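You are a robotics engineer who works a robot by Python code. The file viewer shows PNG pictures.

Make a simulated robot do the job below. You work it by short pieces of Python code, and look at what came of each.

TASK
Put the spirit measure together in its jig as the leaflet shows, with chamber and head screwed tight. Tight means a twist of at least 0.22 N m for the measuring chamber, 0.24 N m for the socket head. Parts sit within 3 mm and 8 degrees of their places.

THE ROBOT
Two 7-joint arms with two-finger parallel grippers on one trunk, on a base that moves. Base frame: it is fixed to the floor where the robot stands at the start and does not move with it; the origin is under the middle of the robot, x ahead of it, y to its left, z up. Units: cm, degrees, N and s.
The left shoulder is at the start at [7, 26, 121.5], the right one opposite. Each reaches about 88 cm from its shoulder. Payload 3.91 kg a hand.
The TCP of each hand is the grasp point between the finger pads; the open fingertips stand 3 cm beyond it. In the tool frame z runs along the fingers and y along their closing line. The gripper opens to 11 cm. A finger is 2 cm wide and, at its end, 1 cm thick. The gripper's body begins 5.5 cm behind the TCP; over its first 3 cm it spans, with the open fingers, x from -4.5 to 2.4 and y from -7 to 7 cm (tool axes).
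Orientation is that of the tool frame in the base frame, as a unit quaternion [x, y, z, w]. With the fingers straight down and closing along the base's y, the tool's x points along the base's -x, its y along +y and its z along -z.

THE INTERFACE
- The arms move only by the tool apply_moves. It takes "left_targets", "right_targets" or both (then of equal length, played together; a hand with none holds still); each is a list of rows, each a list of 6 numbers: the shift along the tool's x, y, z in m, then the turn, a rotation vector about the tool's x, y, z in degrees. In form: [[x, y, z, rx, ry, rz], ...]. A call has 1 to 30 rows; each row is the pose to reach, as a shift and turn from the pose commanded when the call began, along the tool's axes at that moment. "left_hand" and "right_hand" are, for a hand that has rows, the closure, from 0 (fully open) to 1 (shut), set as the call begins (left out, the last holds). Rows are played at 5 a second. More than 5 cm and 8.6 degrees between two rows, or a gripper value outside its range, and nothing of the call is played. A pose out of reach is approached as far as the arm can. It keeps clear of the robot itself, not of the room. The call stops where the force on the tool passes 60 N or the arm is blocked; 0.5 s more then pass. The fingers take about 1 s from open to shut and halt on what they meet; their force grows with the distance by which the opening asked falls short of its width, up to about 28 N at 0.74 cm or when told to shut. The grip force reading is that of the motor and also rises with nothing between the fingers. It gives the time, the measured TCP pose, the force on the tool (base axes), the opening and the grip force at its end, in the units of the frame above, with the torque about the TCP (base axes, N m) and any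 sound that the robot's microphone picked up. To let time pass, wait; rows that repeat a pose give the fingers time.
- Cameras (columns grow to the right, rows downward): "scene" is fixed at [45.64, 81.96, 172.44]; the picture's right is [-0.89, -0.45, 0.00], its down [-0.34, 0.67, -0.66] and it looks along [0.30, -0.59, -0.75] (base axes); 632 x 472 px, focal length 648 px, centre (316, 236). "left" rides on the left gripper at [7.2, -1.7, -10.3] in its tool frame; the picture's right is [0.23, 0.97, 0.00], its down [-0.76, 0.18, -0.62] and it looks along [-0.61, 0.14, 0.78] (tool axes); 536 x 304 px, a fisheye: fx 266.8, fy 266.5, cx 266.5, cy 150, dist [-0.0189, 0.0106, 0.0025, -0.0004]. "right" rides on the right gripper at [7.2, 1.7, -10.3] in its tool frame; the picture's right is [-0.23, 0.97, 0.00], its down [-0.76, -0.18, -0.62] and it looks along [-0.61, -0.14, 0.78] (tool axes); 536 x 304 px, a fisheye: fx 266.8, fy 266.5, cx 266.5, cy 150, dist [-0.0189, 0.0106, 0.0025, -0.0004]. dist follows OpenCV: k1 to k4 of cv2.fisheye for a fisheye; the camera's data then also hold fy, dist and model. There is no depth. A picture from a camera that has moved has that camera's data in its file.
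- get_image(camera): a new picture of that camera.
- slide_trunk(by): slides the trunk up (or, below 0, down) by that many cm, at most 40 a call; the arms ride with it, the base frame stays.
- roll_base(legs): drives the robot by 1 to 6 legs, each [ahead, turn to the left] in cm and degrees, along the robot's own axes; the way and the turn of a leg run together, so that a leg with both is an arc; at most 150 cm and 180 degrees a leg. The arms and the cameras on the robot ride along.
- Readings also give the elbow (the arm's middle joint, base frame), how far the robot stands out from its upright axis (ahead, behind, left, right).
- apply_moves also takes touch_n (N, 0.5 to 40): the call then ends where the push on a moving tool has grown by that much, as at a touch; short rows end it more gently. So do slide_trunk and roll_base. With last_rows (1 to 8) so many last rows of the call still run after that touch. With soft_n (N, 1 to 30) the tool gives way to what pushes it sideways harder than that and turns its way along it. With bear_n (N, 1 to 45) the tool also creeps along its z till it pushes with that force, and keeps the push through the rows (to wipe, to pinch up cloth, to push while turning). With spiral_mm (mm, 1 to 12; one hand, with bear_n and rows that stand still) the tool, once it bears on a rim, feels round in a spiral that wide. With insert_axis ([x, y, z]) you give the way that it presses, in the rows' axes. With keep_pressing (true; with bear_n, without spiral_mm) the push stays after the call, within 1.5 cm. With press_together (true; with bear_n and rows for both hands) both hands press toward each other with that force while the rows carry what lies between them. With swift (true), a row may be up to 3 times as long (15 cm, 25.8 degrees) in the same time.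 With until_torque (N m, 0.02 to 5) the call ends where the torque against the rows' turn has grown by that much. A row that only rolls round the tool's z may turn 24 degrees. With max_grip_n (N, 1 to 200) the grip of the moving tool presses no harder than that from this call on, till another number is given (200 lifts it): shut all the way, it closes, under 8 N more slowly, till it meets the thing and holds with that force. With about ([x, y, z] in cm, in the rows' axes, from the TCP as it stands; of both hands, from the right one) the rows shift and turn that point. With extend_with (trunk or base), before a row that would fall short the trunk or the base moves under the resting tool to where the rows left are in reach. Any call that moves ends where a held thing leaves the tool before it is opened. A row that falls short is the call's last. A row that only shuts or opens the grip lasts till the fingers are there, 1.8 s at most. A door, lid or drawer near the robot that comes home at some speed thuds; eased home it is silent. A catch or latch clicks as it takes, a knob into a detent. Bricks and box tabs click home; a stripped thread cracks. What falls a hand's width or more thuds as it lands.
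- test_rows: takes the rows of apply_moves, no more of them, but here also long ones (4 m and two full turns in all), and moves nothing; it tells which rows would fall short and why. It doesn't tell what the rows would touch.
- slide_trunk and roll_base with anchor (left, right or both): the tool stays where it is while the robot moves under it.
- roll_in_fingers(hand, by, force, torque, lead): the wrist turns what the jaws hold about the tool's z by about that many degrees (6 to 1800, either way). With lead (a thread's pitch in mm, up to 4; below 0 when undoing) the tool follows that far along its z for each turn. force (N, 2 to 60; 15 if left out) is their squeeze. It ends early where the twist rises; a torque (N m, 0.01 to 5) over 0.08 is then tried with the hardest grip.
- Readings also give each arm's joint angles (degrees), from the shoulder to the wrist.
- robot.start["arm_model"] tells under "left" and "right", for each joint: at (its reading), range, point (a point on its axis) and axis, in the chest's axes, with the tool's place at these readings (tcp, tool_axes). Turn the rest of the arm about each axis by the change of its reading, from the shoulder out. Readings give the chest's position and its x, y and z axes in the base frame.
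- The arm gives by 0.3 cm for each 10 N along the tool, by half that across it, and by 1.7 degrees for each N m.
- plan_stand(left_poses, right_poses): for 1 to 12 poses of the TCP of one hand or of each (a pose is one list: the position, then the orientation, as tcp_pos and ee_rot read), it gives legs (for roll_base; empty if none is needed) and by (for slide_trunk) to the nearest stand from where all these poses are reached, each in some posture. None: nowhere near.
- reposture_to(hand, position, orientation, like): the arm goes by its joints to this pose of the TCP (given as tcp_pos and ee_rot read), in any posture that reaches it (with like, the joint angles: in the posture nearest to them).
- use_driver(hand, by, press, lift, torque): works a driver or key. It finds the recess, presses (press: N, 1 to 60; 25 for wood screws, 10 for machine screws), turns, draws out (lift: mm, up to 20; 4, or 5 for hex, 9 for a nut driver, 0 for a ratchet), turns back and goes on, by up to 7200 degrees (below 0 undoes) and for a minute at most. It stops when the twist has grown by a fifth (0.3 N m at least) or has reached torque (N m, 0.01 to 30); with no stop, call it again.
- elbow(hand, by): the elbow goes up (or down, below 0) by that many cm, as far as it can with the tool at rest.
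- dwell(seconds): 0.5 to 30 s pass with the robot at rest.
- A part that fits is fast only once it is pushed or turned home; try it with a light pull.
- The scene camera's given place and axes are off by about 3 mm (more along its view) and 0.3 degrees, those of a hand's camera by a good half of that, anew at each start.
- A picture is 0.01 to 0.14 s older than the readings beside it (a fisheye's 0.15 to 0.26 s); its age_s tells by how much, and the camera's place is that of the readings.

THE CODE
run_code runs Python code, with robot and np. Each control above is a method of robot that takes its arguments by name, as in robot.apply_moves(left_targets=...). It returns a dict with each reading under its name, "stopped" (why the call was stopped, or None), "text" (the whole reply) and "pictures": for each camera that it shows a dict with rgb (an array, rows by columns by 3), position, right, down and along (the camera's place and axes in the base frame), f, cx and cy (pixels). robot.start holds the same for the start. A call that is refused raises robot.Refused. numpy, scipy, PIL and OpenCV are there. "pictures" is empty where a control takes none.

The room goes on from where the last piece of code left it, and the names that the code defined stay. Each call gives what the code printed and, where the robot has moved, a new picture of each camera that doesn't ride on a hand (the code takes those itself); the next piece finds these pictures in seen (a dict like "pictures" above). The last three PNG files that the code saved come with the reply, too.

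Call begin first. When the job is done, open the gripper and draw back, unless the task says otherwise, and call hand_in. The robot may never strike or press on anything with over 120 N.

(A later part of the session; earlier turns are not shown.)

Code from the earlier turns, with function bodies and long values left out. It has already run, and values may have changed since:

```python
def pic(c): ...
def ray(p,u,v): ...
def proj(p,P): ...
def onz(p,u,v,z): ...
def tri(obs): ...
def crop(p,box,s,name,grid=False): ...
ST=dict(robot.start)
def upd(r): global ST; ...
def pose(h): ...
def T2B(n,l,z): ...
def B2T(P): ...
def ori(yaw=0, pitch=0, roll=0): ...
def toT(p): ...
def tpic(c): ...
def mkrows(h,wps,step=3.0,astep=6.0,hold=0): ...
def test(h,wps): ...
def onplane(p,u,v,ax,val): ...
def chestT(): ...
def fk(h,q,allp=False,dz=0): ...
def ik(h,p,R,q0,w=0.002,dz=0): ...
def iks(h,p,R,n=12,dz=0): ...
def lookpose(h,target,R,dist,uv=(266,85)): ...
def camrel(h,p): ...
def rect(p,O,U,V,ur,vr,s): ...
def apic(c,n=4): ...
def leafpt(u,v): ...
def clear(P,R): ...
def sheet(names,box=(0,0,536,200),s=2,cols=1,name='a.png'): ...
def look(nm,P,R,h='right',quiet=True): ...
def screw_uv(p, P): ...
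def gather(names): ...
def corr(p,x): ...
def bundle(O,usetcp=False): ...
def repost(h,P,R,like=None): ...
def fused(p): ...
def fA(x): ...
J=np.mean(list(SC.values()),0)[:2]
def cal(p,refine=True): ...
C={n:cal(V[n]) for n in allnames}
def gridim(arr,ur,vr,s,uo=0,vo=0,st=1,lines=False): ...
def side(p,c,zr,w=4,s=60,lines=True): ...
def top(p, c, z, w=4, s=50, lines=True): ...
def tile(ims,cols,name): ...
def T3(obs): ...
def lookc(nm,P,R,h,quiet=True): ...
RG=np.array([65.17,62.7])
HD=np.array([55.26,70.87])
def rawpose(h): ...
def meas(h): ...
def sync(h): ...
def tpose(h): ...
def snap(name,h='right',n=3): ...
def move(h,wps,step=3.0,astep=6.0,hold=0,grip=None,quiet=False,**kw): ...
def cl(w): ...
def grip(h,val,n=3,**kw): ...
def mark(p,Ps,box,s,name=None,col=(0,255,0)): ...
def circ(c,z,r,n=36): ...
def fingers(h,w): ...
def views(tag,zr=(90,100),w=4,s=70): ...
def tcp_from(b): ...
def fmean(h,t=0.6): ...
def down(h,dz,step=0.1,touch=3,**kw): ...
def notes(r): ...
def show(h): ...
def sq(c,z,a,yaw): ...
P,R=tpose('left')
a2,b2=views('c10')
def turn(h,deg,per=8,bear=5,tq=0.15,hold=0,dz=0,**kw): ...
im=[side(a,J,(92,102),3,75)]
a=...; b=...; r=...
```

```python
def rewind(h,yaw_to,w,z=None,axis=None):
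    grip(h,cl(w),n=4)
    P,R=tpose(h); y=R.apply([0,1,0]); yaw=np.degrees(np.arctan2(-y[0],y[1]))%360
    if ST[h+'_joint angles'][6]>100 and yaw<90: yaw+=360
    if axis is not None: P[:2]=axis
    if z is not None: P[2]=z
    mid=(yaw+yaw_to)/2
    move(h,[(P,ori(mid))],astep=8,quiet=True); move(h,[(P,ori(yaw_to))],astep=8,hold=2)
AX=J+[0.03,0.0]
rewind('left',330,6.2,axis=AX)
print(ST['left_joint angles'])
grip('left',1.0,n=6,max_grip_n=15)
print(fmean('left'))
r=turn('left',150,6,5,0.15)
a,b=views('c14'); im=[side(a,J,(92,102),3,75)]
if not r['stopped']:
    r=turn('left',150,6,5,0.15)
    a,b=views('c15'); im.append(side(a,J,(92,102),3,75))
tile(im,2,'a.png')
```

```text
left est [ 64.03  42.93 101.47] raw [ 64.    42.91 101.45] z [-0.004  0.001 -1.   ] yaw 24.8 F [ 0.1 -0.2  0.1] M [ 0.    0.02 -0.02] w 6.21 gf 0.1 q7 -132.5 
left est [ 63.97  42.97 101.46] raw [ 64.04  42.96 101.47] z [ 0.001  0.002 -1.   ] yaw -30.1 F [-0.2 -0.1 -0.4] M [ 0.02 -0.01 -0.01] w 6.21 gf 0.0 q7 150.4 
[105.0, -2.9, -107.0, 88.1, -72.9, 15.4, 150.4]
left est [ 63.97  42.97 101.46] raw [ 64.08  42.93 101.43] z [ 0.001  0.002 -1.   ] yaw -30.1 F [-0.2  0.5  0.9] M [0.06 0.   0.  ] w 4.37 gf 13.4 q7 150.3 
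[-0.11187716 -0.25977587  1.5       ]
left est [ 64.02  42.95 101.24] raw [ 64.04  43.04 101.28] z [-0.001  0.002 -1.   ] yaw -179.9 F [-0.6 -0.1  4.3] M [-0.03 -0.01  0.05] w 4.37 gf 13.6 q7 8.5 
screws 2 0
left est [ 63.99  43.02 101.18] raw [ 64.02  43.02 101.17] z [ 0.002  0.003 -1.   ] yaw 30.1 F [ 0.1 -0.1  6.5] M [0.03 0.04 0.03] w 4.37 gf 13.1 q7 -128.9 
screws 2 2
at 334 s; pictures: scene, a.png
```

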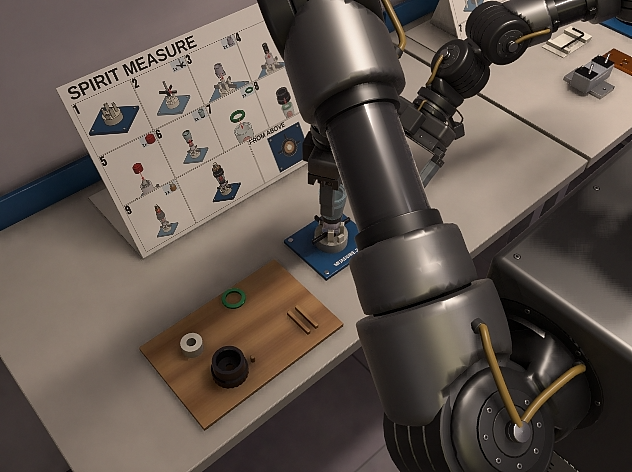

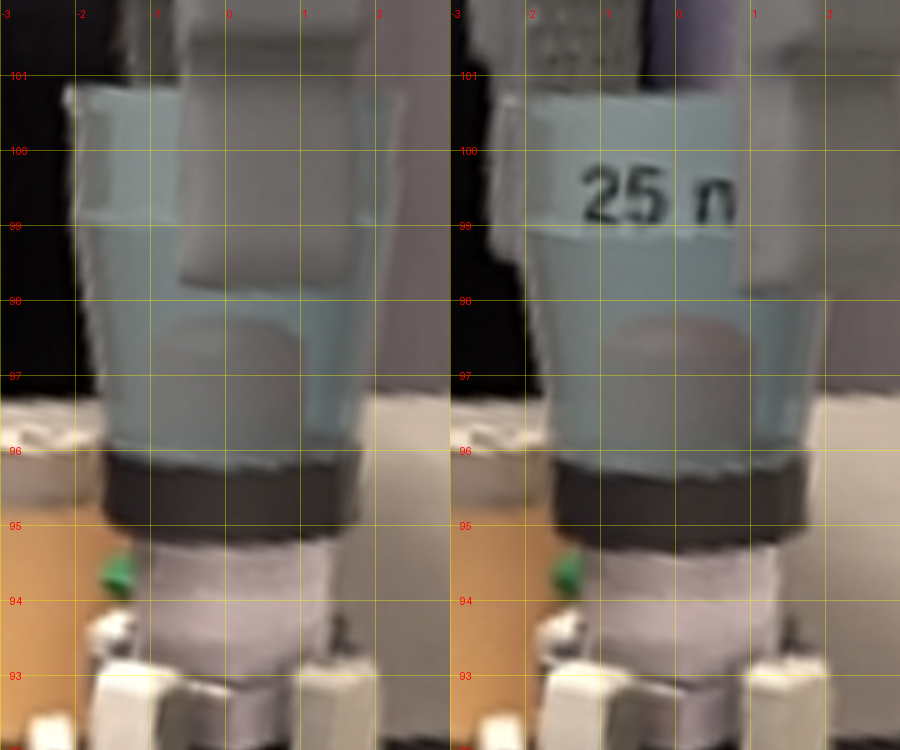

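```python
rewind('left',330,6.2,axis=AX)
grip('left',1.0,n=6,max_grip_n=15)
im=[]
for i in range(3):
    r=turn('left',100,4,5,0.12)
    if r['stopped']: break
a,b=views('c16'); im=[side(a,J,(92,102),3,75)]
tile(im,1,'a.png')
```

```text
left est [ 63.99  43.02 101.18] raw [ 64.05  43.   101.17] z [ 0.002  0.003 -1.   ] yaw 30.1 F [1.3 0.6 0. ] M [-0.02  0.   -0.05] w 6.21 gf 0.0 q7 -128.9 
left est [ 63.96  42.99 101.14] raw [ 63.95  43.04 101.09] z [-0.    -0.001 -1.   ] yaw -30.1 F [-0.8  1.5  0.6] M [-0.01  0.04 -0.01] w 6.21 gf 0.1 q7 150.3 
left est [ 63.96  42.99 101.14] raw [ 63.97  43.03 101.06] z [-0.    -0.001 -1.   ] yaw -30.1 F [0.1 0.7 0.7] M [-0.02 -0.01  0.02] w 4.39 gf 13.2 q7 150.3 
left est [ 63.93  42.92 100.98] raw [ 63.97  42.97 100.92] z [-0.003 -0.001 -1.   ] yaw -130.0 F [-0.4  1.2  7.7] M [0.02 0.02 0.04] w 4.38 gf 13.1 q7 55.0 
left est [ 63.99  42.91 100.99] raw [ 64.01  42.86 100.94] z [ 0.001  0.003 -1.   ] yaw 129.8 F [-1.5  1.4  6.7] M [0.06 0.   0.07] w 4.38 gf 12.6 q7 -38.1 
left est [ 63.97  42.91 100.9 ] raw [ 64.03  42.88 100.89] z [-0.004  0.003 -1.   ] yaw 30.1 F [0.1 0.9 5.3] M [0.05 0.02 0.02] w 4.38 gf 12.8 q7 -129.1 
screws 2 2
at 362 s; pictures: scene, a.png
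```

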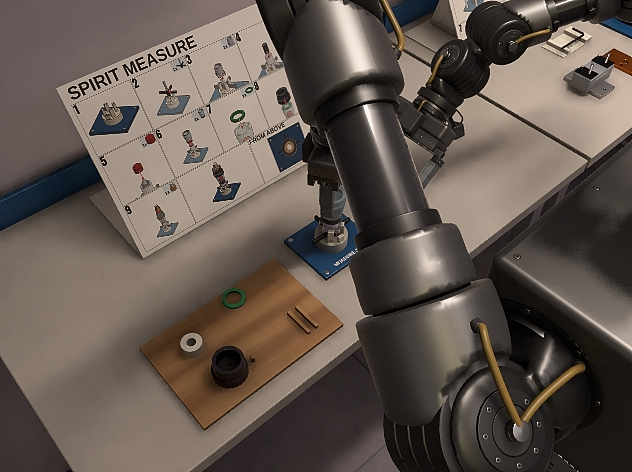

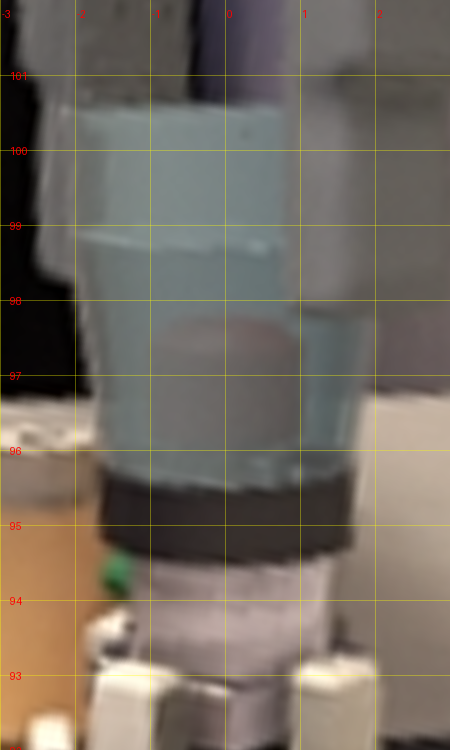

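```python
rewind('left',330,6.2,axis=AX)
grip('left',1.0,n=6,max_grip_n=15)
for i in range(3):
    r=turn('left',100,4,5,0.12)
    if r['stopped']: break
a,b=views('c17'); im=[side(C['c16R'],J,(90,102),3,70),side(a,J,(90,102),3,70)]
tile(im,2,'a.png')
```

```text
left est [ 63.97  42.91 100.9 ] raw [ 64.01  42.79 100.92] z [-0.004  0.003 -1.   ] yaw 30.1 F [ 0.9  0.1 -0.3] M [0.01 0.   0.02] w 6.17 gf 0.1 q7 -129.2 
left est [ 63.97  42.97 100.8 ] raw [ 64.05  42.97 100.77] z [ 0.002  0.001 -1.   ] yaw -30.0 F [-0.7  0.1  0.7] M [-0.02  0.    0.  ] w 6.17 gf 0.1 q7 150.4 
left est [ 63.97  42.97 100.8 ] raw [ 64.06  42.95 100.82] z [ 0.002  0.001 -1.   ] yaw -30.0 F [-0.6  0.4  0.6] M [-0.01 -0.    0.01] w 4.42 gf 13.5 q7 150.3 
left est [ 64.    42.91 100.74] raw [ 64.02  42.9  100.74] z [ 0.004  0.    -1.   ] yaw -130.0 F [-0.8  1.1  6.6] M [0.   0.04 0.05] w 4.42 gf 13.3 q7 55.2 
   >> stopped in row 17 (left hand): the torque grew by the amount asked; the commanded pose is now the measured one
left est [ 64.03  42.98 100.65] raw [ 64.    42.99 100.62] z [ 0.002 -0.009 -1.   ] yaw 167.7 F [-0.2 -0.5  0. ] M [-0.03 -0.01 -0.01] w 4.42 gf 13.2 q7 -3.1 STOP
screws 2 0
at 384 s; pictures: scene, a.png
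```

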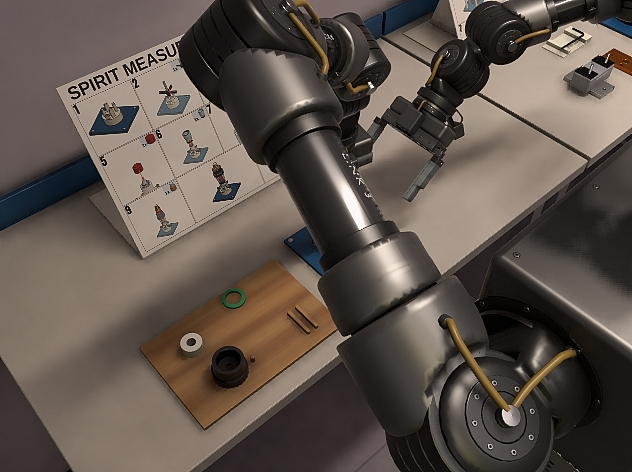

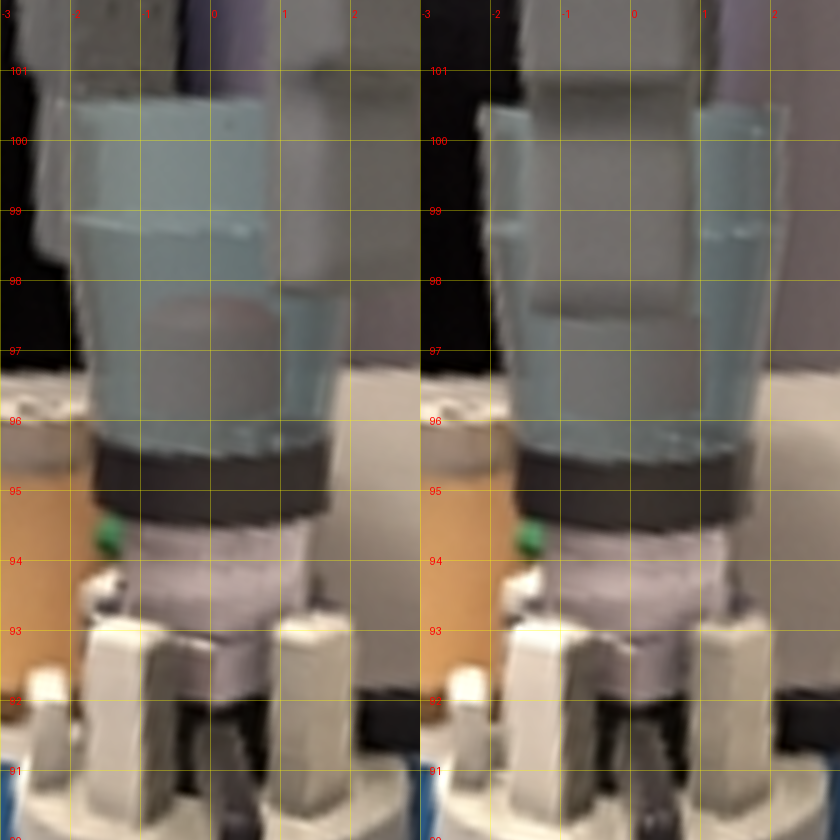

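```python
def wrench(h,n=3):
    Fs=[];Ms=[]
    for i in range(n):
        r=upd(robot.dwell(seconds=0.5)); notes(r); Fs.append(B2T(ST[h+'_ft_force'])); Ms.append(B2T(ST[h+'_moment']))
    return np.mean(Fs,0),np.mean(Ms,0),np.array(Ms)[:,2]
grip('left',1.0,n=4,max_grip_n=200)
print(wrench('left',4))
def tighten(h,goal,step=0.5,nmax=12):
    tot=0
    for i in range(nmax):
        rows=[[0,0,step/360*0.002*k/2,0,0,step*k/2] for k in (1,2,2)]
        r=upd(robot.apply_moves(**{h+'_targets':rows})); notes(r); tot+=step
        F,M,mz=wrench(h,2)
        print(round(tot,1),'q7',ST[h+'_joint angles'][6],'F',F.round(1),'M',M.round(3),mz.round(2))
        if M[2]>=goal or r['stopped'] or 'heard' in r['text']: break
    sync(h)
tighten('left',0.24,0.4,10)
```

```text
left est [ 64.03  42.98 100.65] raw [ 64.    42.98 100.62] z [ 0.002 -0.009 -1.   ] yaw 167.7 F [-0.4  0.   0.4] M [0.01 0.04 0.01] w 4.37 gf 27.1 q7 -3.1 
(array([-0.03673639,  0.22754217,  0.7       ]), array([ 0.01628365,  0.01993346, -0.0025    ]), array([-0.02,  0.01,  0.  ,  0.  ]))
0.4 q7 -3.6 F [-0.2  0.2  0.5] M [0.02  0.03  0.025] [0.03 0.02]
0.8 q7 -4.1 F [-0.2 -0.1  0.4] M [-0.006  0.014  0.035] [0.03 0.04]
1.2 q7 -4.4 F [ 0.5 -0.2  1. ] M [-0.015 -0.017  0.065] [0.06 0.07]
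1.6 q7 -4.4 F [-0.4  0.   0.6] M [0.004 0.018 0.065] [0.08 0.05]
2.0 q7 -5.0 F [0.  0.  0.6] M [0.009 0.004 0.155] [0.15 0.16]
2.4 q7 -5.3 F [-0.9  0.  -0.2] M [-0.002  0.005  0.15 ] [0.16 0.14]
2.8 q7 -5.5 F [-0.2  0.   3. ] M [0.009 0.004 0.22 ] [0.21 0.23]
3.2 q7 -5.7 F [-0.   0.2  0.8] M [0.007 0.035 0.18 ] [0.18 0.18]
3.6 q7 -6.3 F [ 0.   0.1 -0. ] M [0.011 0.026 0.21 ] [0.2  0.22]
4.0 q7 -6.7 F [ 0.7 -0.1  0.6] M [-0.07  -0.055  0.22 ] [0.24 0.2 ]
at 405 s; pictures: scene
```

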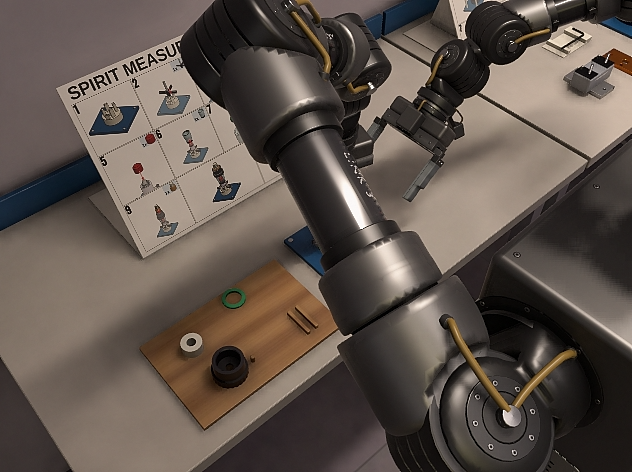

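```python
tighten('left',0.31,0.8,14)
print(wrench('left',5))
```

```text
0.8 q7 -7.3 F [-0.   0.3  0.2] M [0.029 0.022 0.205] [0.21 0.2 ]
1.6 q7 -7.9 F [-0.2  0.2  0.3] M [0.026 0.016 0.225] [0.22 0.23]
2.4 q7 -8.8 F [-0.1  0.1  0.4] M [ 0.006 -0.003  0.225] [0.23 0.22]
3.2 q7 -9.4 F [ 0.1 -0.1  0.8] M [0.017 0.012 0.235] [0.23 0.24]
4.0 q7 -10.1 F [-0.2  1.1  0.5] M [0.039 0.037 0.285] [0.27 0.3 ]
4.8 q7 -10.7 F [-0.5  0.   0.2] M [0.02  0.019 0.26 ] [0.24 0.28]
5.6 q7 -11.4 F [-0.4  0.4 -0.1] M [-0.005  0.025  0.295] [0.3  0.29]
6.4 q7 -12.4 F [-0.2  0.4  0.5] M [ 0.008 -0.007  0.3  ] [0.31 0.29]
7.2 q7 -12.8 F [-0.  -0.3  0.1] M [-0.037 -0.042  0.31 ] [0.29 0.33]
(array([ 0.22981487, -0.25295281,  0.54      ]), array([-0.0475754, -0.0210851,  0.308    ]), array([0.32, 0.31, 0.3 , 0.33, 0.28]))
at 422 s; pictures: scene
```

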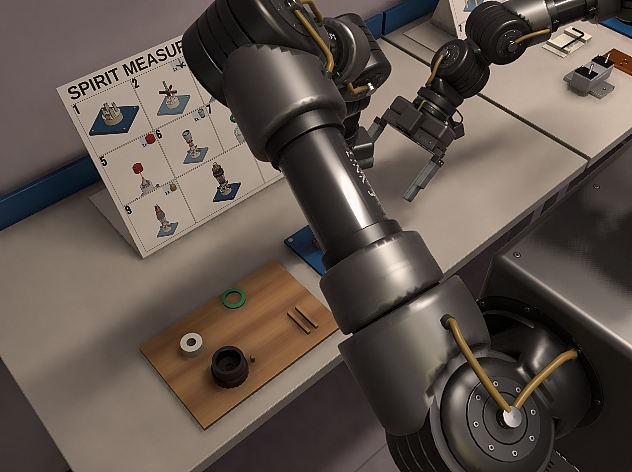

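```python
r=turn('left',-4.5,1.5,0,0,hold=1)
grip('left',cl(6.5),n=4)
P,R=tpose('left'); move('left',[(P+[0,0,4.5],ori(180))],step=1.2,hold=2)
a,b=views('c18')
move('left',[(P+[0,0,4.5],ori(270))],astep=8,hold=2)
a2,b2=views('c19')
tile([side(a,J,(90,102),3,55),top(b,J,100.45,2.75,100),top(b2,J,100.45,2.75,100)],3,'a.png')
move('left',[([RG[0],RG[1],105],ori(270)),([RG[0],RG[1],94.5],ori(270))],hold=2,grip=cl(6))
p=snap('g4','left')
move('left',[([RG[0],RG[1],94.5],ori(180))],hold=2,astep=8)
p2=snap('g5','left')
tile([top(q,RG,89.2,2.75,100) for q in (p,p2)],2,'b.png')
```

```text
left est [ 63.99  42.94 100.56] raw [ 64.14  42.91 100.51] z [ 0.002 -0.005 -1.   ] yaw 160.7 F [ 0.2  0.3 -0.2] M [0.02 0.03 0.  ] w 4.37 gf 26.9 q7 -9.6 
left est [ 63.99  42.94 100.56] raw [ 64.16  42.88 100.49] z [ 0.002 -0.005 -1.   ] yaw 160.7 F [-0.4 -0.1  0.4] M [0.01 0.   0.02] w 6.47 gf 0.1 q7 -9.6 
left est [ 63.96  42.95 105.11] raw [ 64.03  42.95 105.18] z [ 0.    -0.001 -1.   ] yaw -179.9 F [-0.5  0.5  1. ] M [-0.   -0.04  0.02] w 6.47 gf 0.1 q7 7.8 
screws 1 1
left est [ 64.    42.94 105.06] raw [ 64.04  42.94 105.03] z [ 0.001  0.    -1.   ] yaw -90.0 F [ 0.9 -0.7 -0.2] M [-0.04 -0.01  0.02] w 6.47 gf 0.1 q7 91.4 
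screws 2 1
left est [65.14 62.66 94.51] raw [65.13 62.64 94.52] z [ 0.001  0.    -1.   ] yaw -90.0 F [0.1 0.9 0.2] M [-0.02  0.06 -0.01] w 5.97 gf 0.1 q7 77.6 
left est [65.17 62.76 94.51] raw [65.23 62.84 94.47] z [-0.002  0.001 -1.   ] yaw 180.0 F [-0.2  0.5  0. ] M [ 0.    0.02 -0.02] w 5.97 gf 0.1 q7 -10.4
at 435 s; pictures: scene, a.png, b.png
```

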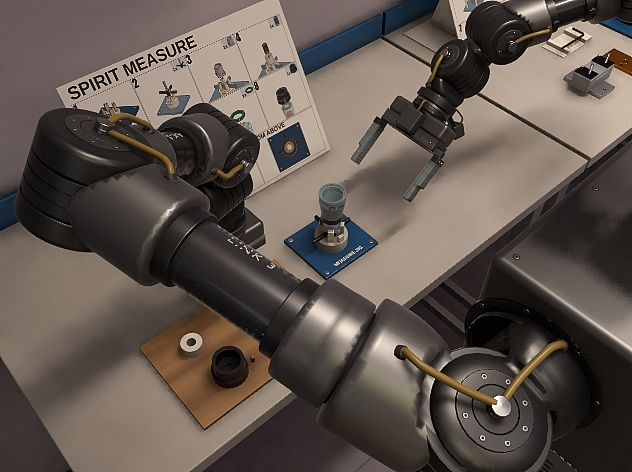

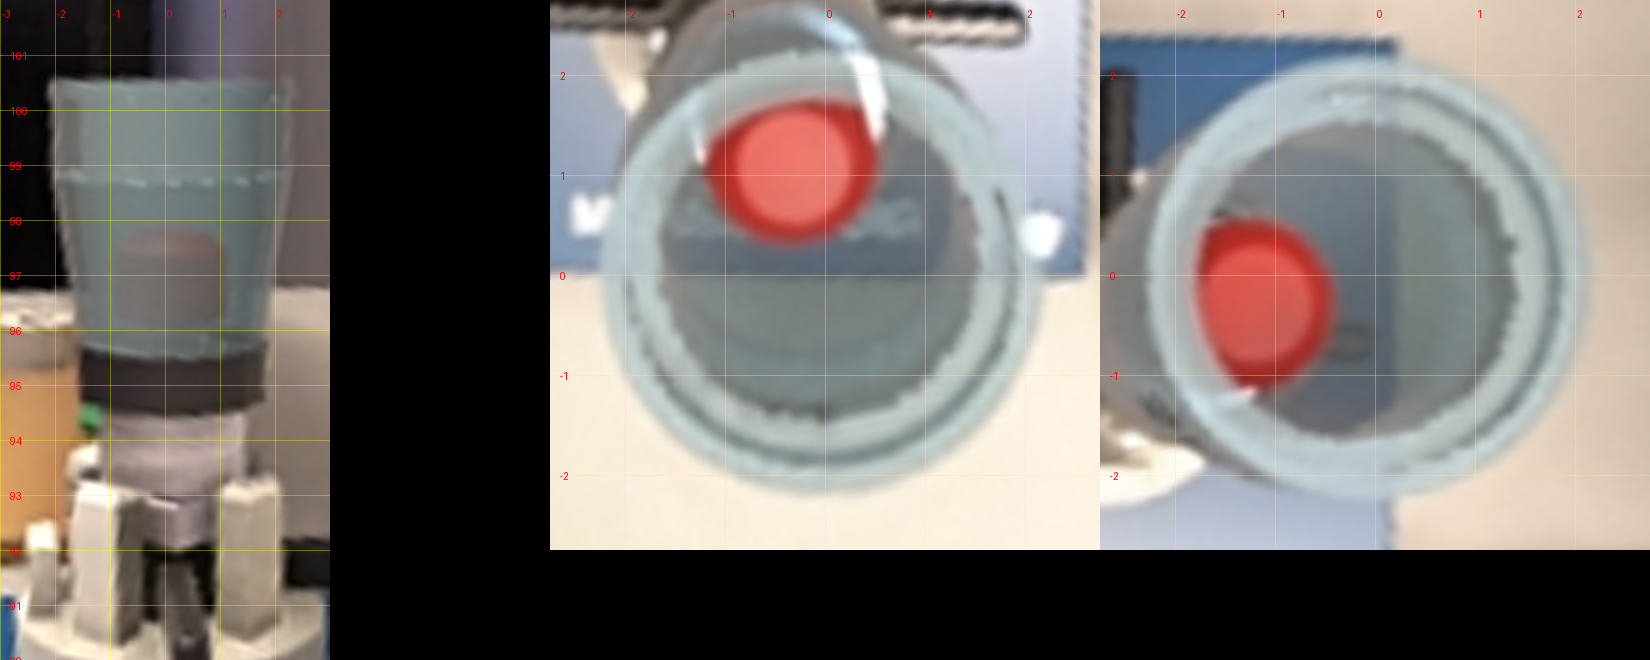

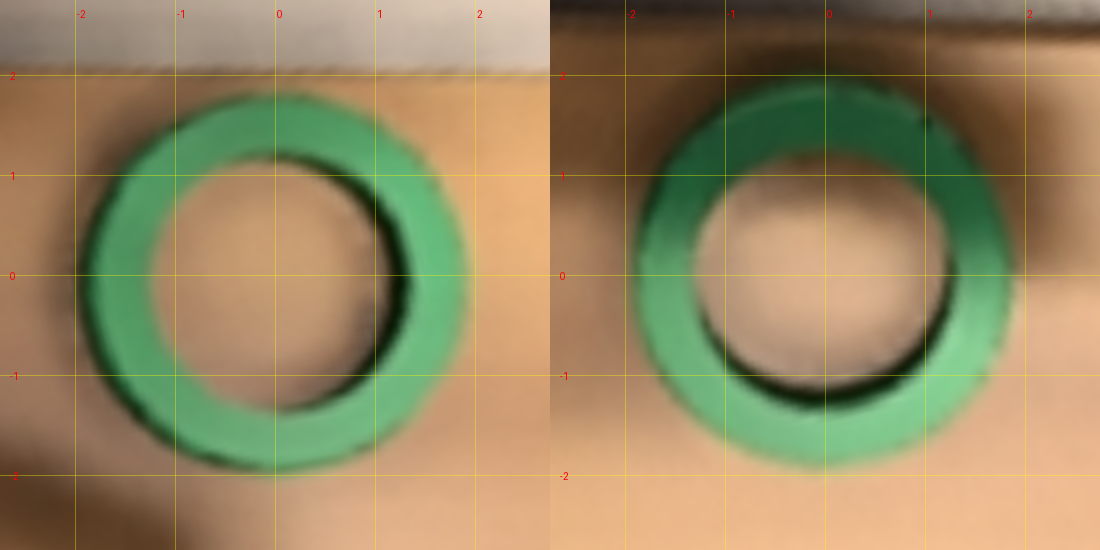

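```python
RG=np.array([65.15,62.71])
move('left',[([RG[0],RG[1],92.5],ori(180))],step=0.6,hold=2,grip=cl(5.2),touch_n=3)
down('left',0.9,0.06,2.5); print(fmean('left'))
P,R=tpose('left'); zb=P[2]
move('left',[([RG[0],RG[1],zb+0.07],R)],hold=2)
p=snap('g6','left')
grip('left',1.0,n=7,max_grip_n=10)
P,R=tpose('left')
move('left',[(P+[0,0,1],R)],step=0.3,touch_n=6,quiet=True)
move('left',[(P+[0,0,4],R)],hold=2)
p2=snap('g7','left'); P2,_=tpose('left')
tile([mark(p,[circ(P,89.3,1.89,36)],(200,60,330,170),5),mark(p2,[circ(P2,89.3+4,1.89,36)],(200,60,330,170),5)],2,'a.png')
```

```text
left est [65.2  62.69 92.53] raw [65.29 62.64 92.57] z [-0.001  0.001 -1.   ] yaw -180.0 F [-0.3 -0.4 -0.1] M [ 0.    0.   -0.02] w 5.16 gf 0.1 q7 -11.0 
   >> stopped in row 15 (left hand): the force on the tool changed by as much as was asked
left est [65.3  62.63 91.73] raw [65.36 62.66 91.76] z [-0.004  0.002 -1.   ] yaw -180.0 F [-0.2  0.6  0.8] M [-0.05  0.02  0.01] w 5.16 gf 0.1 q7 -11.2 STOP
[-1.0400566  -0.09100699  1.3       ]
left est [65.14 62.72 91.82] raw [65.16 62.8  91.94] z [-0.004  0.002 -1.   ] yaw -180.0 F [ 0.9  0.8 -0.3] M [-0.03  0.01  0.  ] w 5.16 gf 0.1 q7 -11.1 
left est [65.14 62.72 91.82] raw [65.05 62.83 91.74] z [-0.004  0.002 -1.   ] yaw -180.0 F [ 0.3 -0.8 -0.1] M [-0.01 -0.01  0.03] w 3.75 gf 7.9 q7 -11.0 
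left est [65.17 62.76 95.78] raw [65.18 62.81 95.71] z [-0. -0. -1.] yaw -180.0 F [ 0.3  0.9 -0.1] M [0.   0.04 0.  ] w 3.75 gf 8.4 q7 -10.0
at 446 s; pictures: scene, a.png
```

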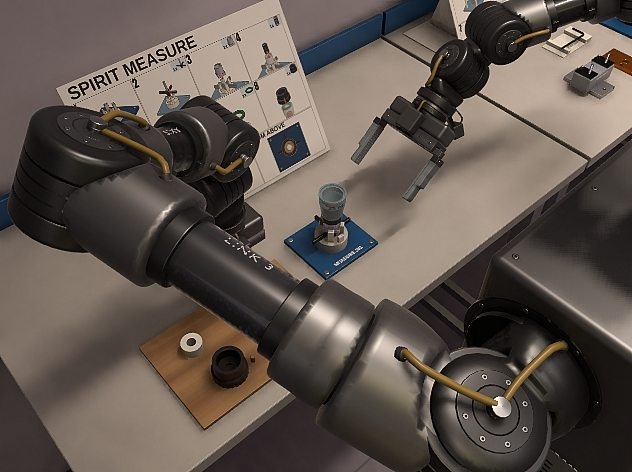

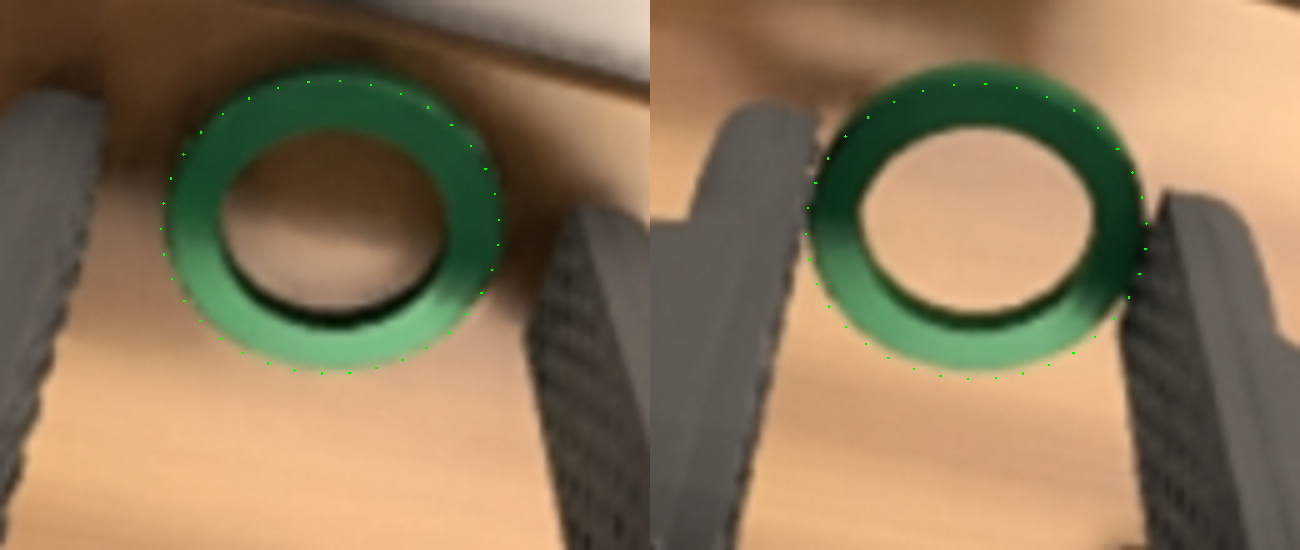

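```python
move('left',[([RG[0],RG[1],106.5],ori(180)),([J[0],J[1]+.05,106.5],ori(180))],quiet=True)
move('left',[([J[0],J[1]+.05,104.0],ori(180))],step=0.6,hold=2,touch_n=3)
a,b=views('g8'); print(tcp_from(b)[0].round(2))
P,_=tpose('left')
tile([side(a,J,(98,103),3,110),top(b,J,100.45,2.75,110)],2,'a.png')
```

```text
left est [ 63.87  43.01 104.02] raw [ 63.86  43.03 104.03] z [ 0.001 -0.    -1.   ] yaw -179.9 F [-0.3 -0.6  0. ] M [ 0.01 -0.01  0.  ] w 3.75 gf 7.9 q7 4.4 
screws 2 2
[ 63.78  43.   104.04]
at 450 s; pictures: scene, a.png
```

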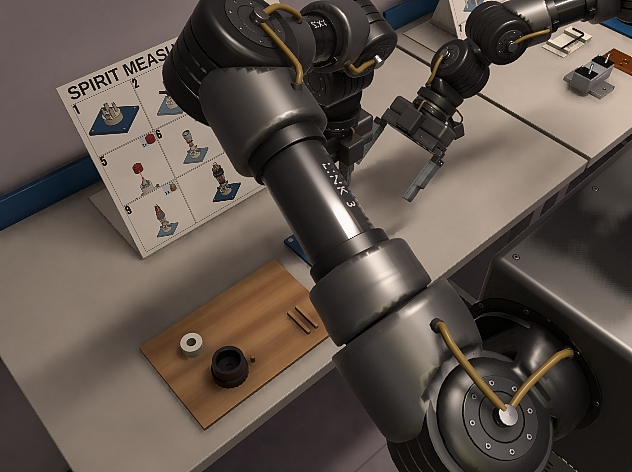

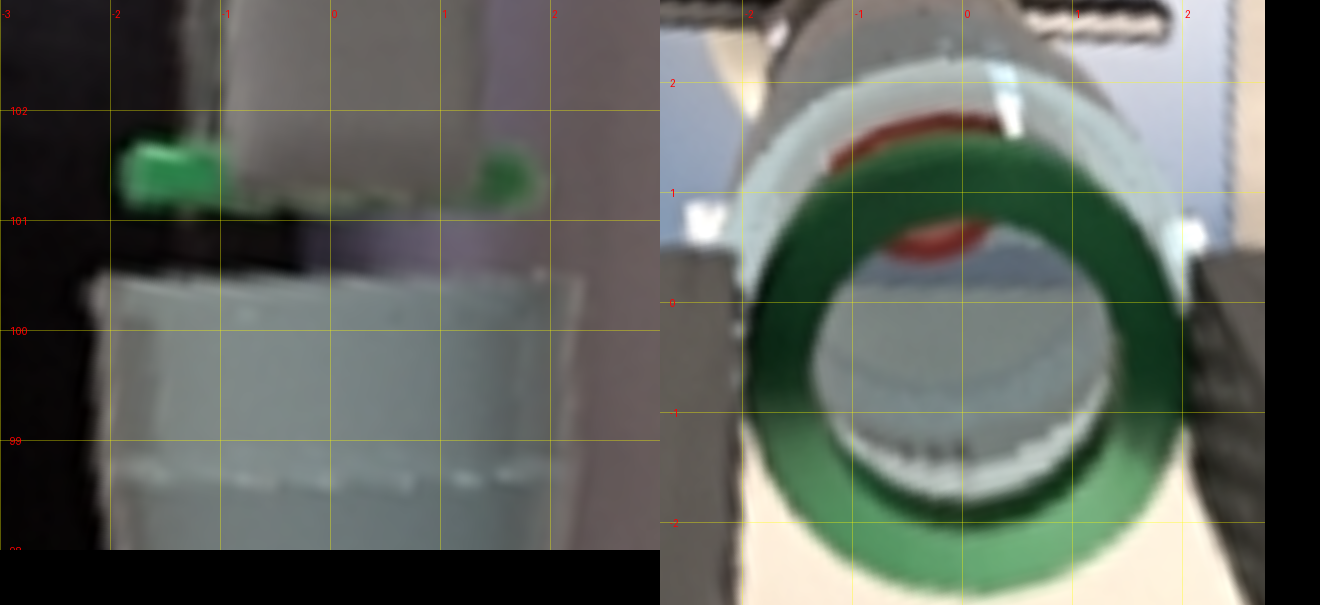

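```python
P,R=tpose('left')
move('left',[(P+[0.05,-0.03,-0.3],R)],step=0.15,hold=1,touch_n=2.5)
down('left',0.7,0.05,2); print(fmean('left'))
a,b=views('g9'); print(tcp_from(b)[0].round(2))
tile([side(a,J,(98,103),3,110),top(b,J,100.45,2.75,110)],2,'a.png')
```

```text
left est [ 63.91  42.98 103.73] raw [ 63.94  42.97 103.79] z [ 0.001 -0.    -1.   ] yaw -179.9 F [ 0.4 -1.7 -0.5] M [-0.03  0.01  0.  ] w 3.75 gf 8.0 q7 4.4 
   >> stopped in row 13 (left hand): the force on the tool changed by as much as was asked
left est [ 63.96  42.93 103.3 ] raw [ 64.    42.96 103.24] z [ 0.002  0.    -1.   ] yaw -180.0 F [0.2 0.6 0.7] M [ 0.03 -0.01  0.  ] w 3.75 gf 8.3 q7 4.2 STOP
[0.50154096 0.09196012 0.3       ]
screws 0 1
[ 63.92  42.91 103.32]
at 455 s; pictures: scene, a.png
```

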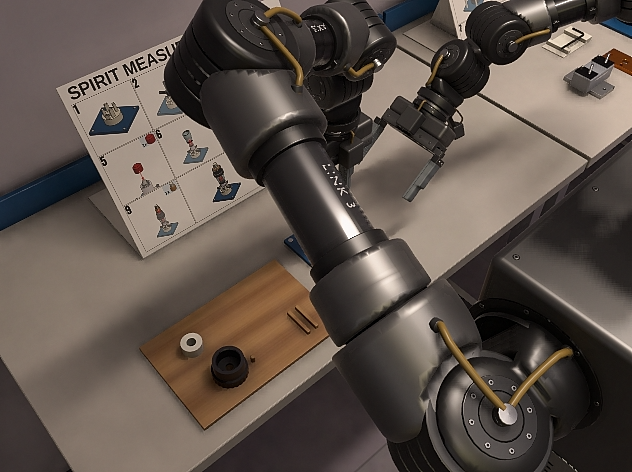

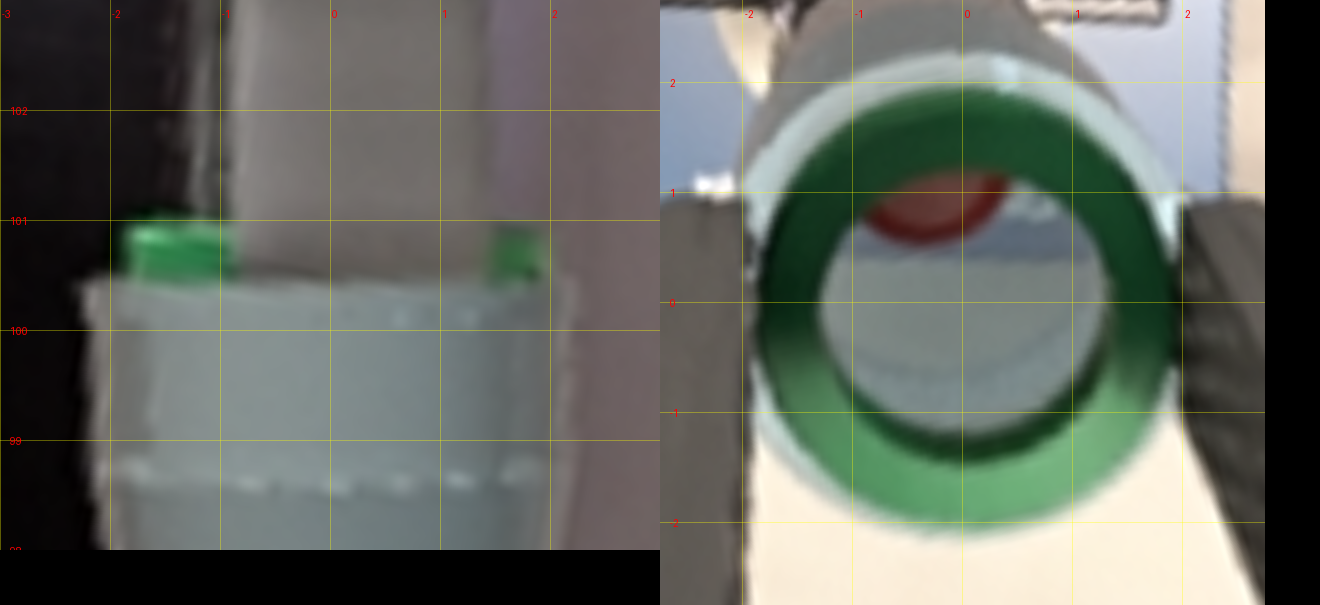

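```python
P,R=tpose('left')
move('left',[(P+[0,0,0.04],R)],quiet=True)
grip('left',cl(5.5),n=5)
P,R=tpose('left'); move('left',[(P+[0,0,2],R)],step=0.7,hold=2)
a,b=views('g10')
tile([side(a,J,(98,103),3,110),top(b,J,100.6,2.75,110)],2,'a.png')
```

```text
left est [ 63.96  42.93 103.33] raw [ 63.99  42.98 103.29] z [ 0.002  0.    -1.   ] yaw -180.0 F [ 0.4 -0.  -0.1] M [-0.    0.01  0.01] w 5.54 gf 0.2 q7 4.3 
left est [ 63.91  42.95 105.33] raw [ 63.87  43.01 105.41] z [ 0.001 -0.    -1.   ] yaw -180.0 F [-0.1 -0.2  0. ] M [ 0.01 -0.02  0.  ] w 5.54 gf 0.1 q7 4.0 
screws 1 1
at 458 s; pictures: scene, a.png
```

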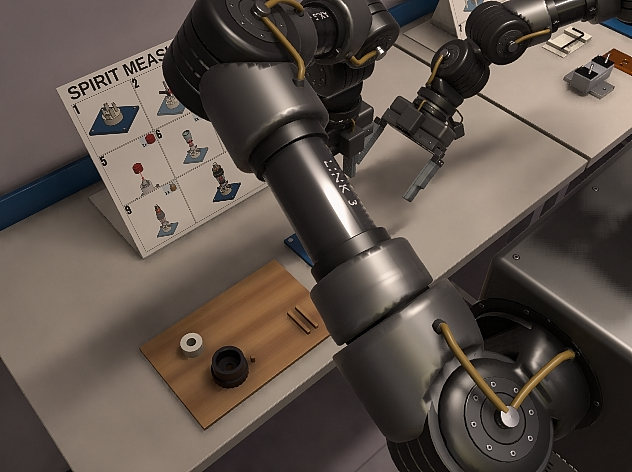

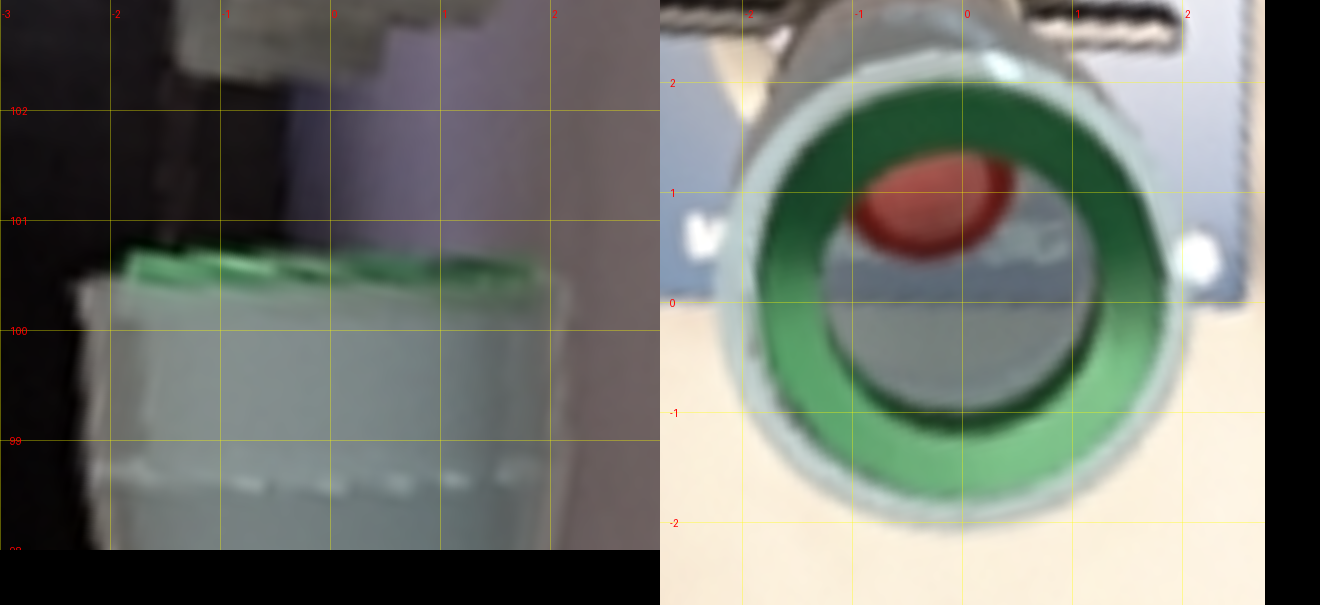

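```python
move('left',[([J[0],J[1],107],ori(180)),([HD[0],HD[1],105],ori(225))],quiet=True,grip=cl(7))
move('left',[([HD[0],HD[1],97],ori(225))],hold=2,step=2)
p=snap('h1','left')
move('left',[([HD[0],HD[1],97],ori(135))],hold=2,astep=8)
p2=snap('h2','left')
print(ST['left_joint angles'])
def gam(p,g=0.6):
    q=dict(p); q['rgb']=(255*(p['rgb']/255.)**g).astype(np.uint8); return q
tile([top(gam(q),HD,92.2,3.3,90) for q in (p,p2)],2,'a.png')
```

```text
left est [55.25 70.87 96.98] raw [55.3  70.86 96.97] z [ 0.001  0.001 -1.   ] yaw -135.0 F [-0.4  0.3  0.3] M [-0.03  0.01 -0.01] w 7.06 gf 0.2 q7 39.5 
left est [55.29 70.88 97.03] raw [55.34 70.86 97.02] z [-0.001 -0.001 -1.   ] yaw 135.0 F [ 0.2  0.3 -0.2] M [-0.04 -0.01  0.  ] w 7.06 gf 0.0 q7 -50.4 
[108.6, 39.3, -120.5, 128.4, -66.8, 0.2, -50.4]
at 465 s; pictures: scene, a.png
```

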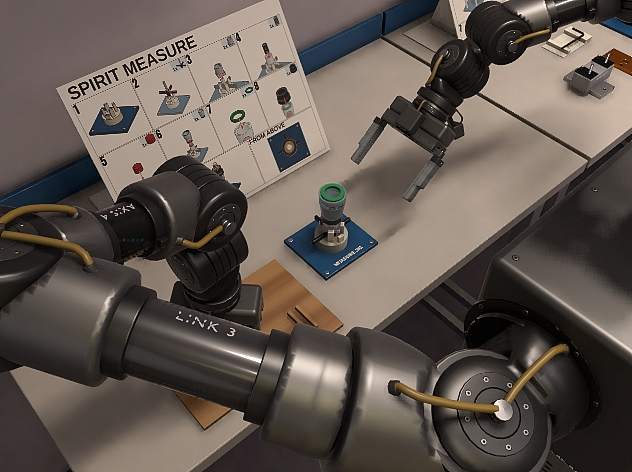

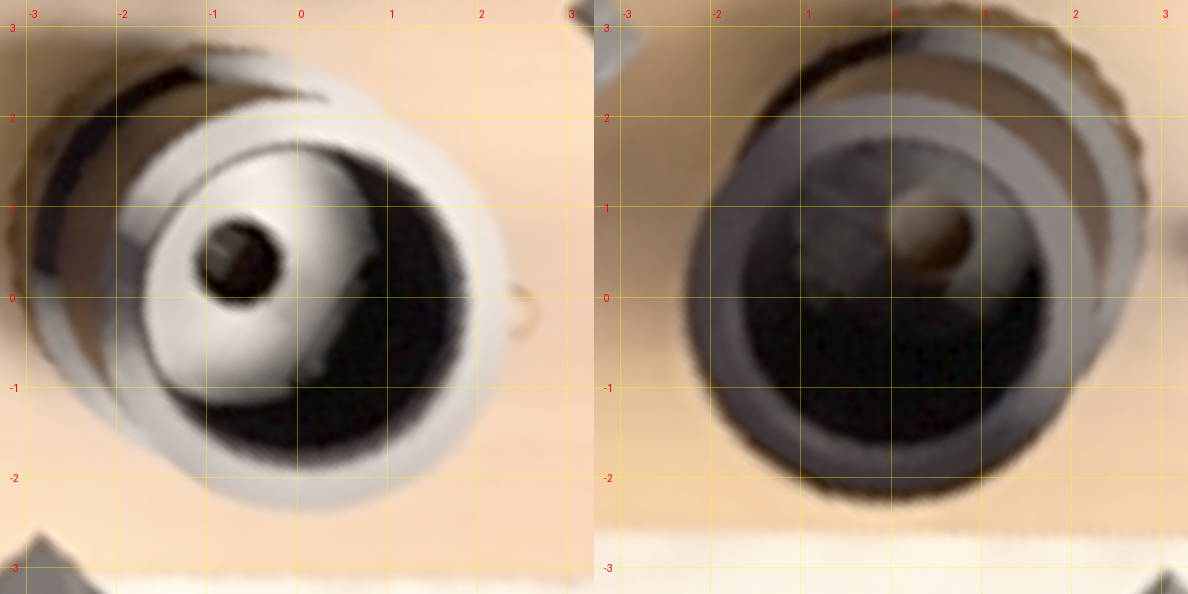

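```python
HD=np.array([55.24,70.86])
move('left',[([HD[0],HD[1],93.4],ori(135))],step=0.6,hold=2,touch_n=3,grip=cl(6.4))
grip('left',1.0,n=6,max_grip_n=8)
grip('left',cl(6.4),n=4)
P,R=tpose('left')
move('left',[(P+[0,0,1.0],ori(140)),(P+[0,0,1.0],ori(225))],astep=8,quiet=True)
move('left',[(P,ori(225))],step=0.4,hold=2,touch_n=3)
grip('left',1.0,n=6,max_grip_n=15)
P,R=tpose('left')
move('left',[(P+[0,0,1],R)],step=0.5,touch_n=6,quiet=True)
move('left',[(P+[0,0,8],R)],hold=2)
p2=snap('h3','left'); P2,_=tpose('left')
mark(gam(p2),[circ(P2,92.2+8,2.28,36),circ(P2,92.2+8,1.72,36)],(195,50,335,180),5,'a.png')
P,R=tpose('right'); move('right',[(P+[0,0,3.0],R)],step=1.5,hold=1)
```

```text
left est [55.22 70.88 93.45] raw [55.3  70.91 93.49] z [-0.001 -0.    -1.   ] yaw 135.0 F [-0.2 -0.1  0.1] M [-0.   -0.02 -0.02] w 6.43 gf 0.1 q7 -52.3 
left est [55.22 70.88 93.45] raw [55.38 71.02 93.35] z [-0.001 -0.    -1.   ] yaw 135.0 F [-0.4  0.1 -0.5] M [-0.01  0.01  0.  ] w 4.39 gf 8.2 q7 -52.4 
left est [55.22 70.88 93.45] raw [55.28 70.98 93.54] z [-0.001 -0.    -1.   ] yaw 135.0 F [ 0.  -0.1 -0.1] M [-0.01  0.02  0.01] w 6.41 gf 0.1 q7 -52.3 
left est [55.25 70.89 93.44] raw [55.34 70.99 93.35] z [-0.  0. -1.] yaw -135.0 F [-0.5  0.2  0.5] M [-0.04  0.03 -0.04] w 6.41 gf 0.2 q7 37.8 
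left est [55.25 70.89 93.44] raw [55.31 70.99 93.32] z [-0.  0. -1.] yaw -135.0 F [0.3 0.  0. ] M [ 0.04 -0.01  0.  ] w 4.39 gf 14.2 q7 37.8 
left est [ 55.24  70.91 101.42] raw [ 55.24  70.89 101.41] z [ 0.     0.002 -1.   ] yaw -135.1 F [-1.1  0.   0.1] M [ 0.01 -0.03 -0.03] w 4.39 gf 13.5 q7 41.2 
right est [ 62.99  30.88 102.5 ] raw [ 62.96  30.89 102.46] z [ 0.001  0.769 -0.64 ] yaw 89.8 F [-0.5 -0.4 -0.1] M [ 0.04 -0.    0.  ] w 11.01 gf 0.0 q7 71.0
at 480 s; pictures: scene, a.png
```

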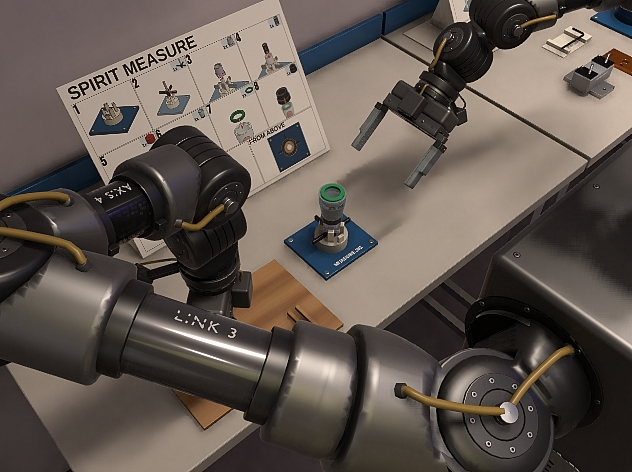

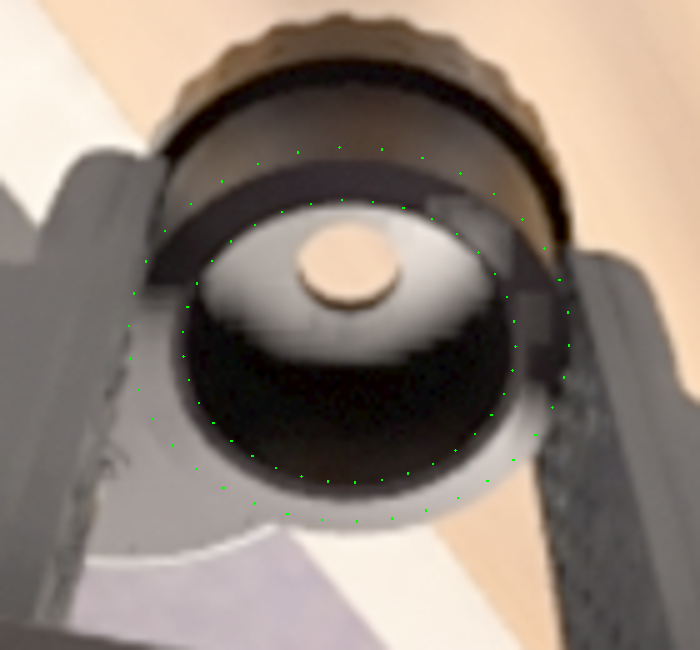

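```python
move('left',[([HD[0]+2,HD[1]-2,109],ori(240)),([J[0],J[1],109],ori(330))],quiet=True,astep=8)
move('left',[([J[0]+.03,J[1]+.03,105.9],ori(330))],step=0.6,hold=2,touch_n=3)
a,b=views('h4'); print(tcp_from(b)[0].round(2))
P,_=tpose('left')
tile([side(gam(a),J,(97,105),3.5,90),mark(gam(b),[circ(J,P[2]-1.2,2.23,36),circ(J,90.87,2.8)],(195,10,335,180),4)],2,'a.png')
```

```text
left est [ 63.99  42.94 105.91] raw [ 64.07  42.9  105.93] z [-0.001 -0.    -1.   ] yaw -30.1 F [ 0.2  0.6 -0.3] M [0.01 0.01 0.02] w 4.39 gf 13.5 q7 152.0 
screws 0 2
[ 64.    42.87 105.91]
at 487 s; pictures: scene, a.png
```

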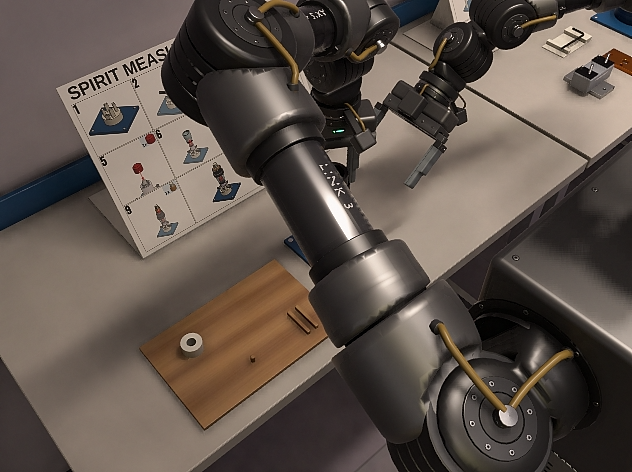

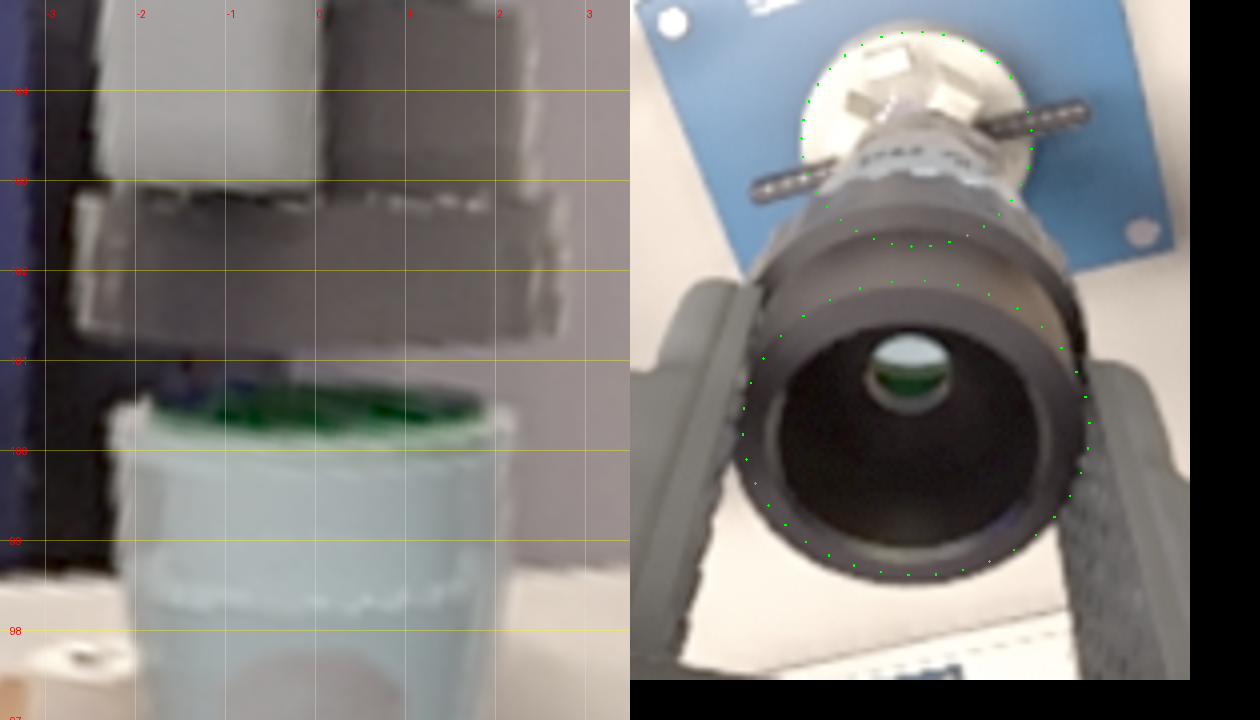

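```python
P,R=tpose('left')
move('left',[(P+[-0.08,0.16,-0.3],R)],step=0.15,hold=2)
a,b=views('h5'); print(tcp_from(b)[0].round(2))
P,_=tpose('left')
tile([side(gam(a),J,(97,105),3.5,90),top(gam(b),J,P[2]-1.1,3,100)],2,'a.png')
down('left',1.5,0.06,2.5); print(fmean('left'))
a,b=views('h6'); print(tcp_from(b)[0].round(2))
P,_=tpose('left')
tile([side(gam(a),J,(97,105),3.5,90),top(gam(b),J,P[2]-1.1,3,100)],2,'b.png')
```

```text
left est [ 63.9   43.13 105.6 ] raw [ 63.96  43.25 105.57] z [-0.002  0.    -1.   ] yaw -30.1 F [-0.1 -0.5 -0.1] M [0.02 0.02 0.02] w 4.39 gf 13.9 q7 152.2 
screws 0 2
[ 63.86  43.13 105.53]
   >> stopped in row 20 (left hand): the force on the tool changed by as much as was asked
left est [ 63.9   43.07 104.6 ] raw [ 63.91  43.13 104.56] z [-0.003 -0.001 -1.   ] yaw -30.2 F [ 0.2 -0.5  0.4] M [-0.03  0.03  0.02] w 4.39 gf 13.5 q7 152.3 STOP
[0.31571445 0.01801077 0.4       ]
screws 0 2
[ 63.83  43.06 104.65]
at 493 s; pictures: scene, a.png, b.png
```

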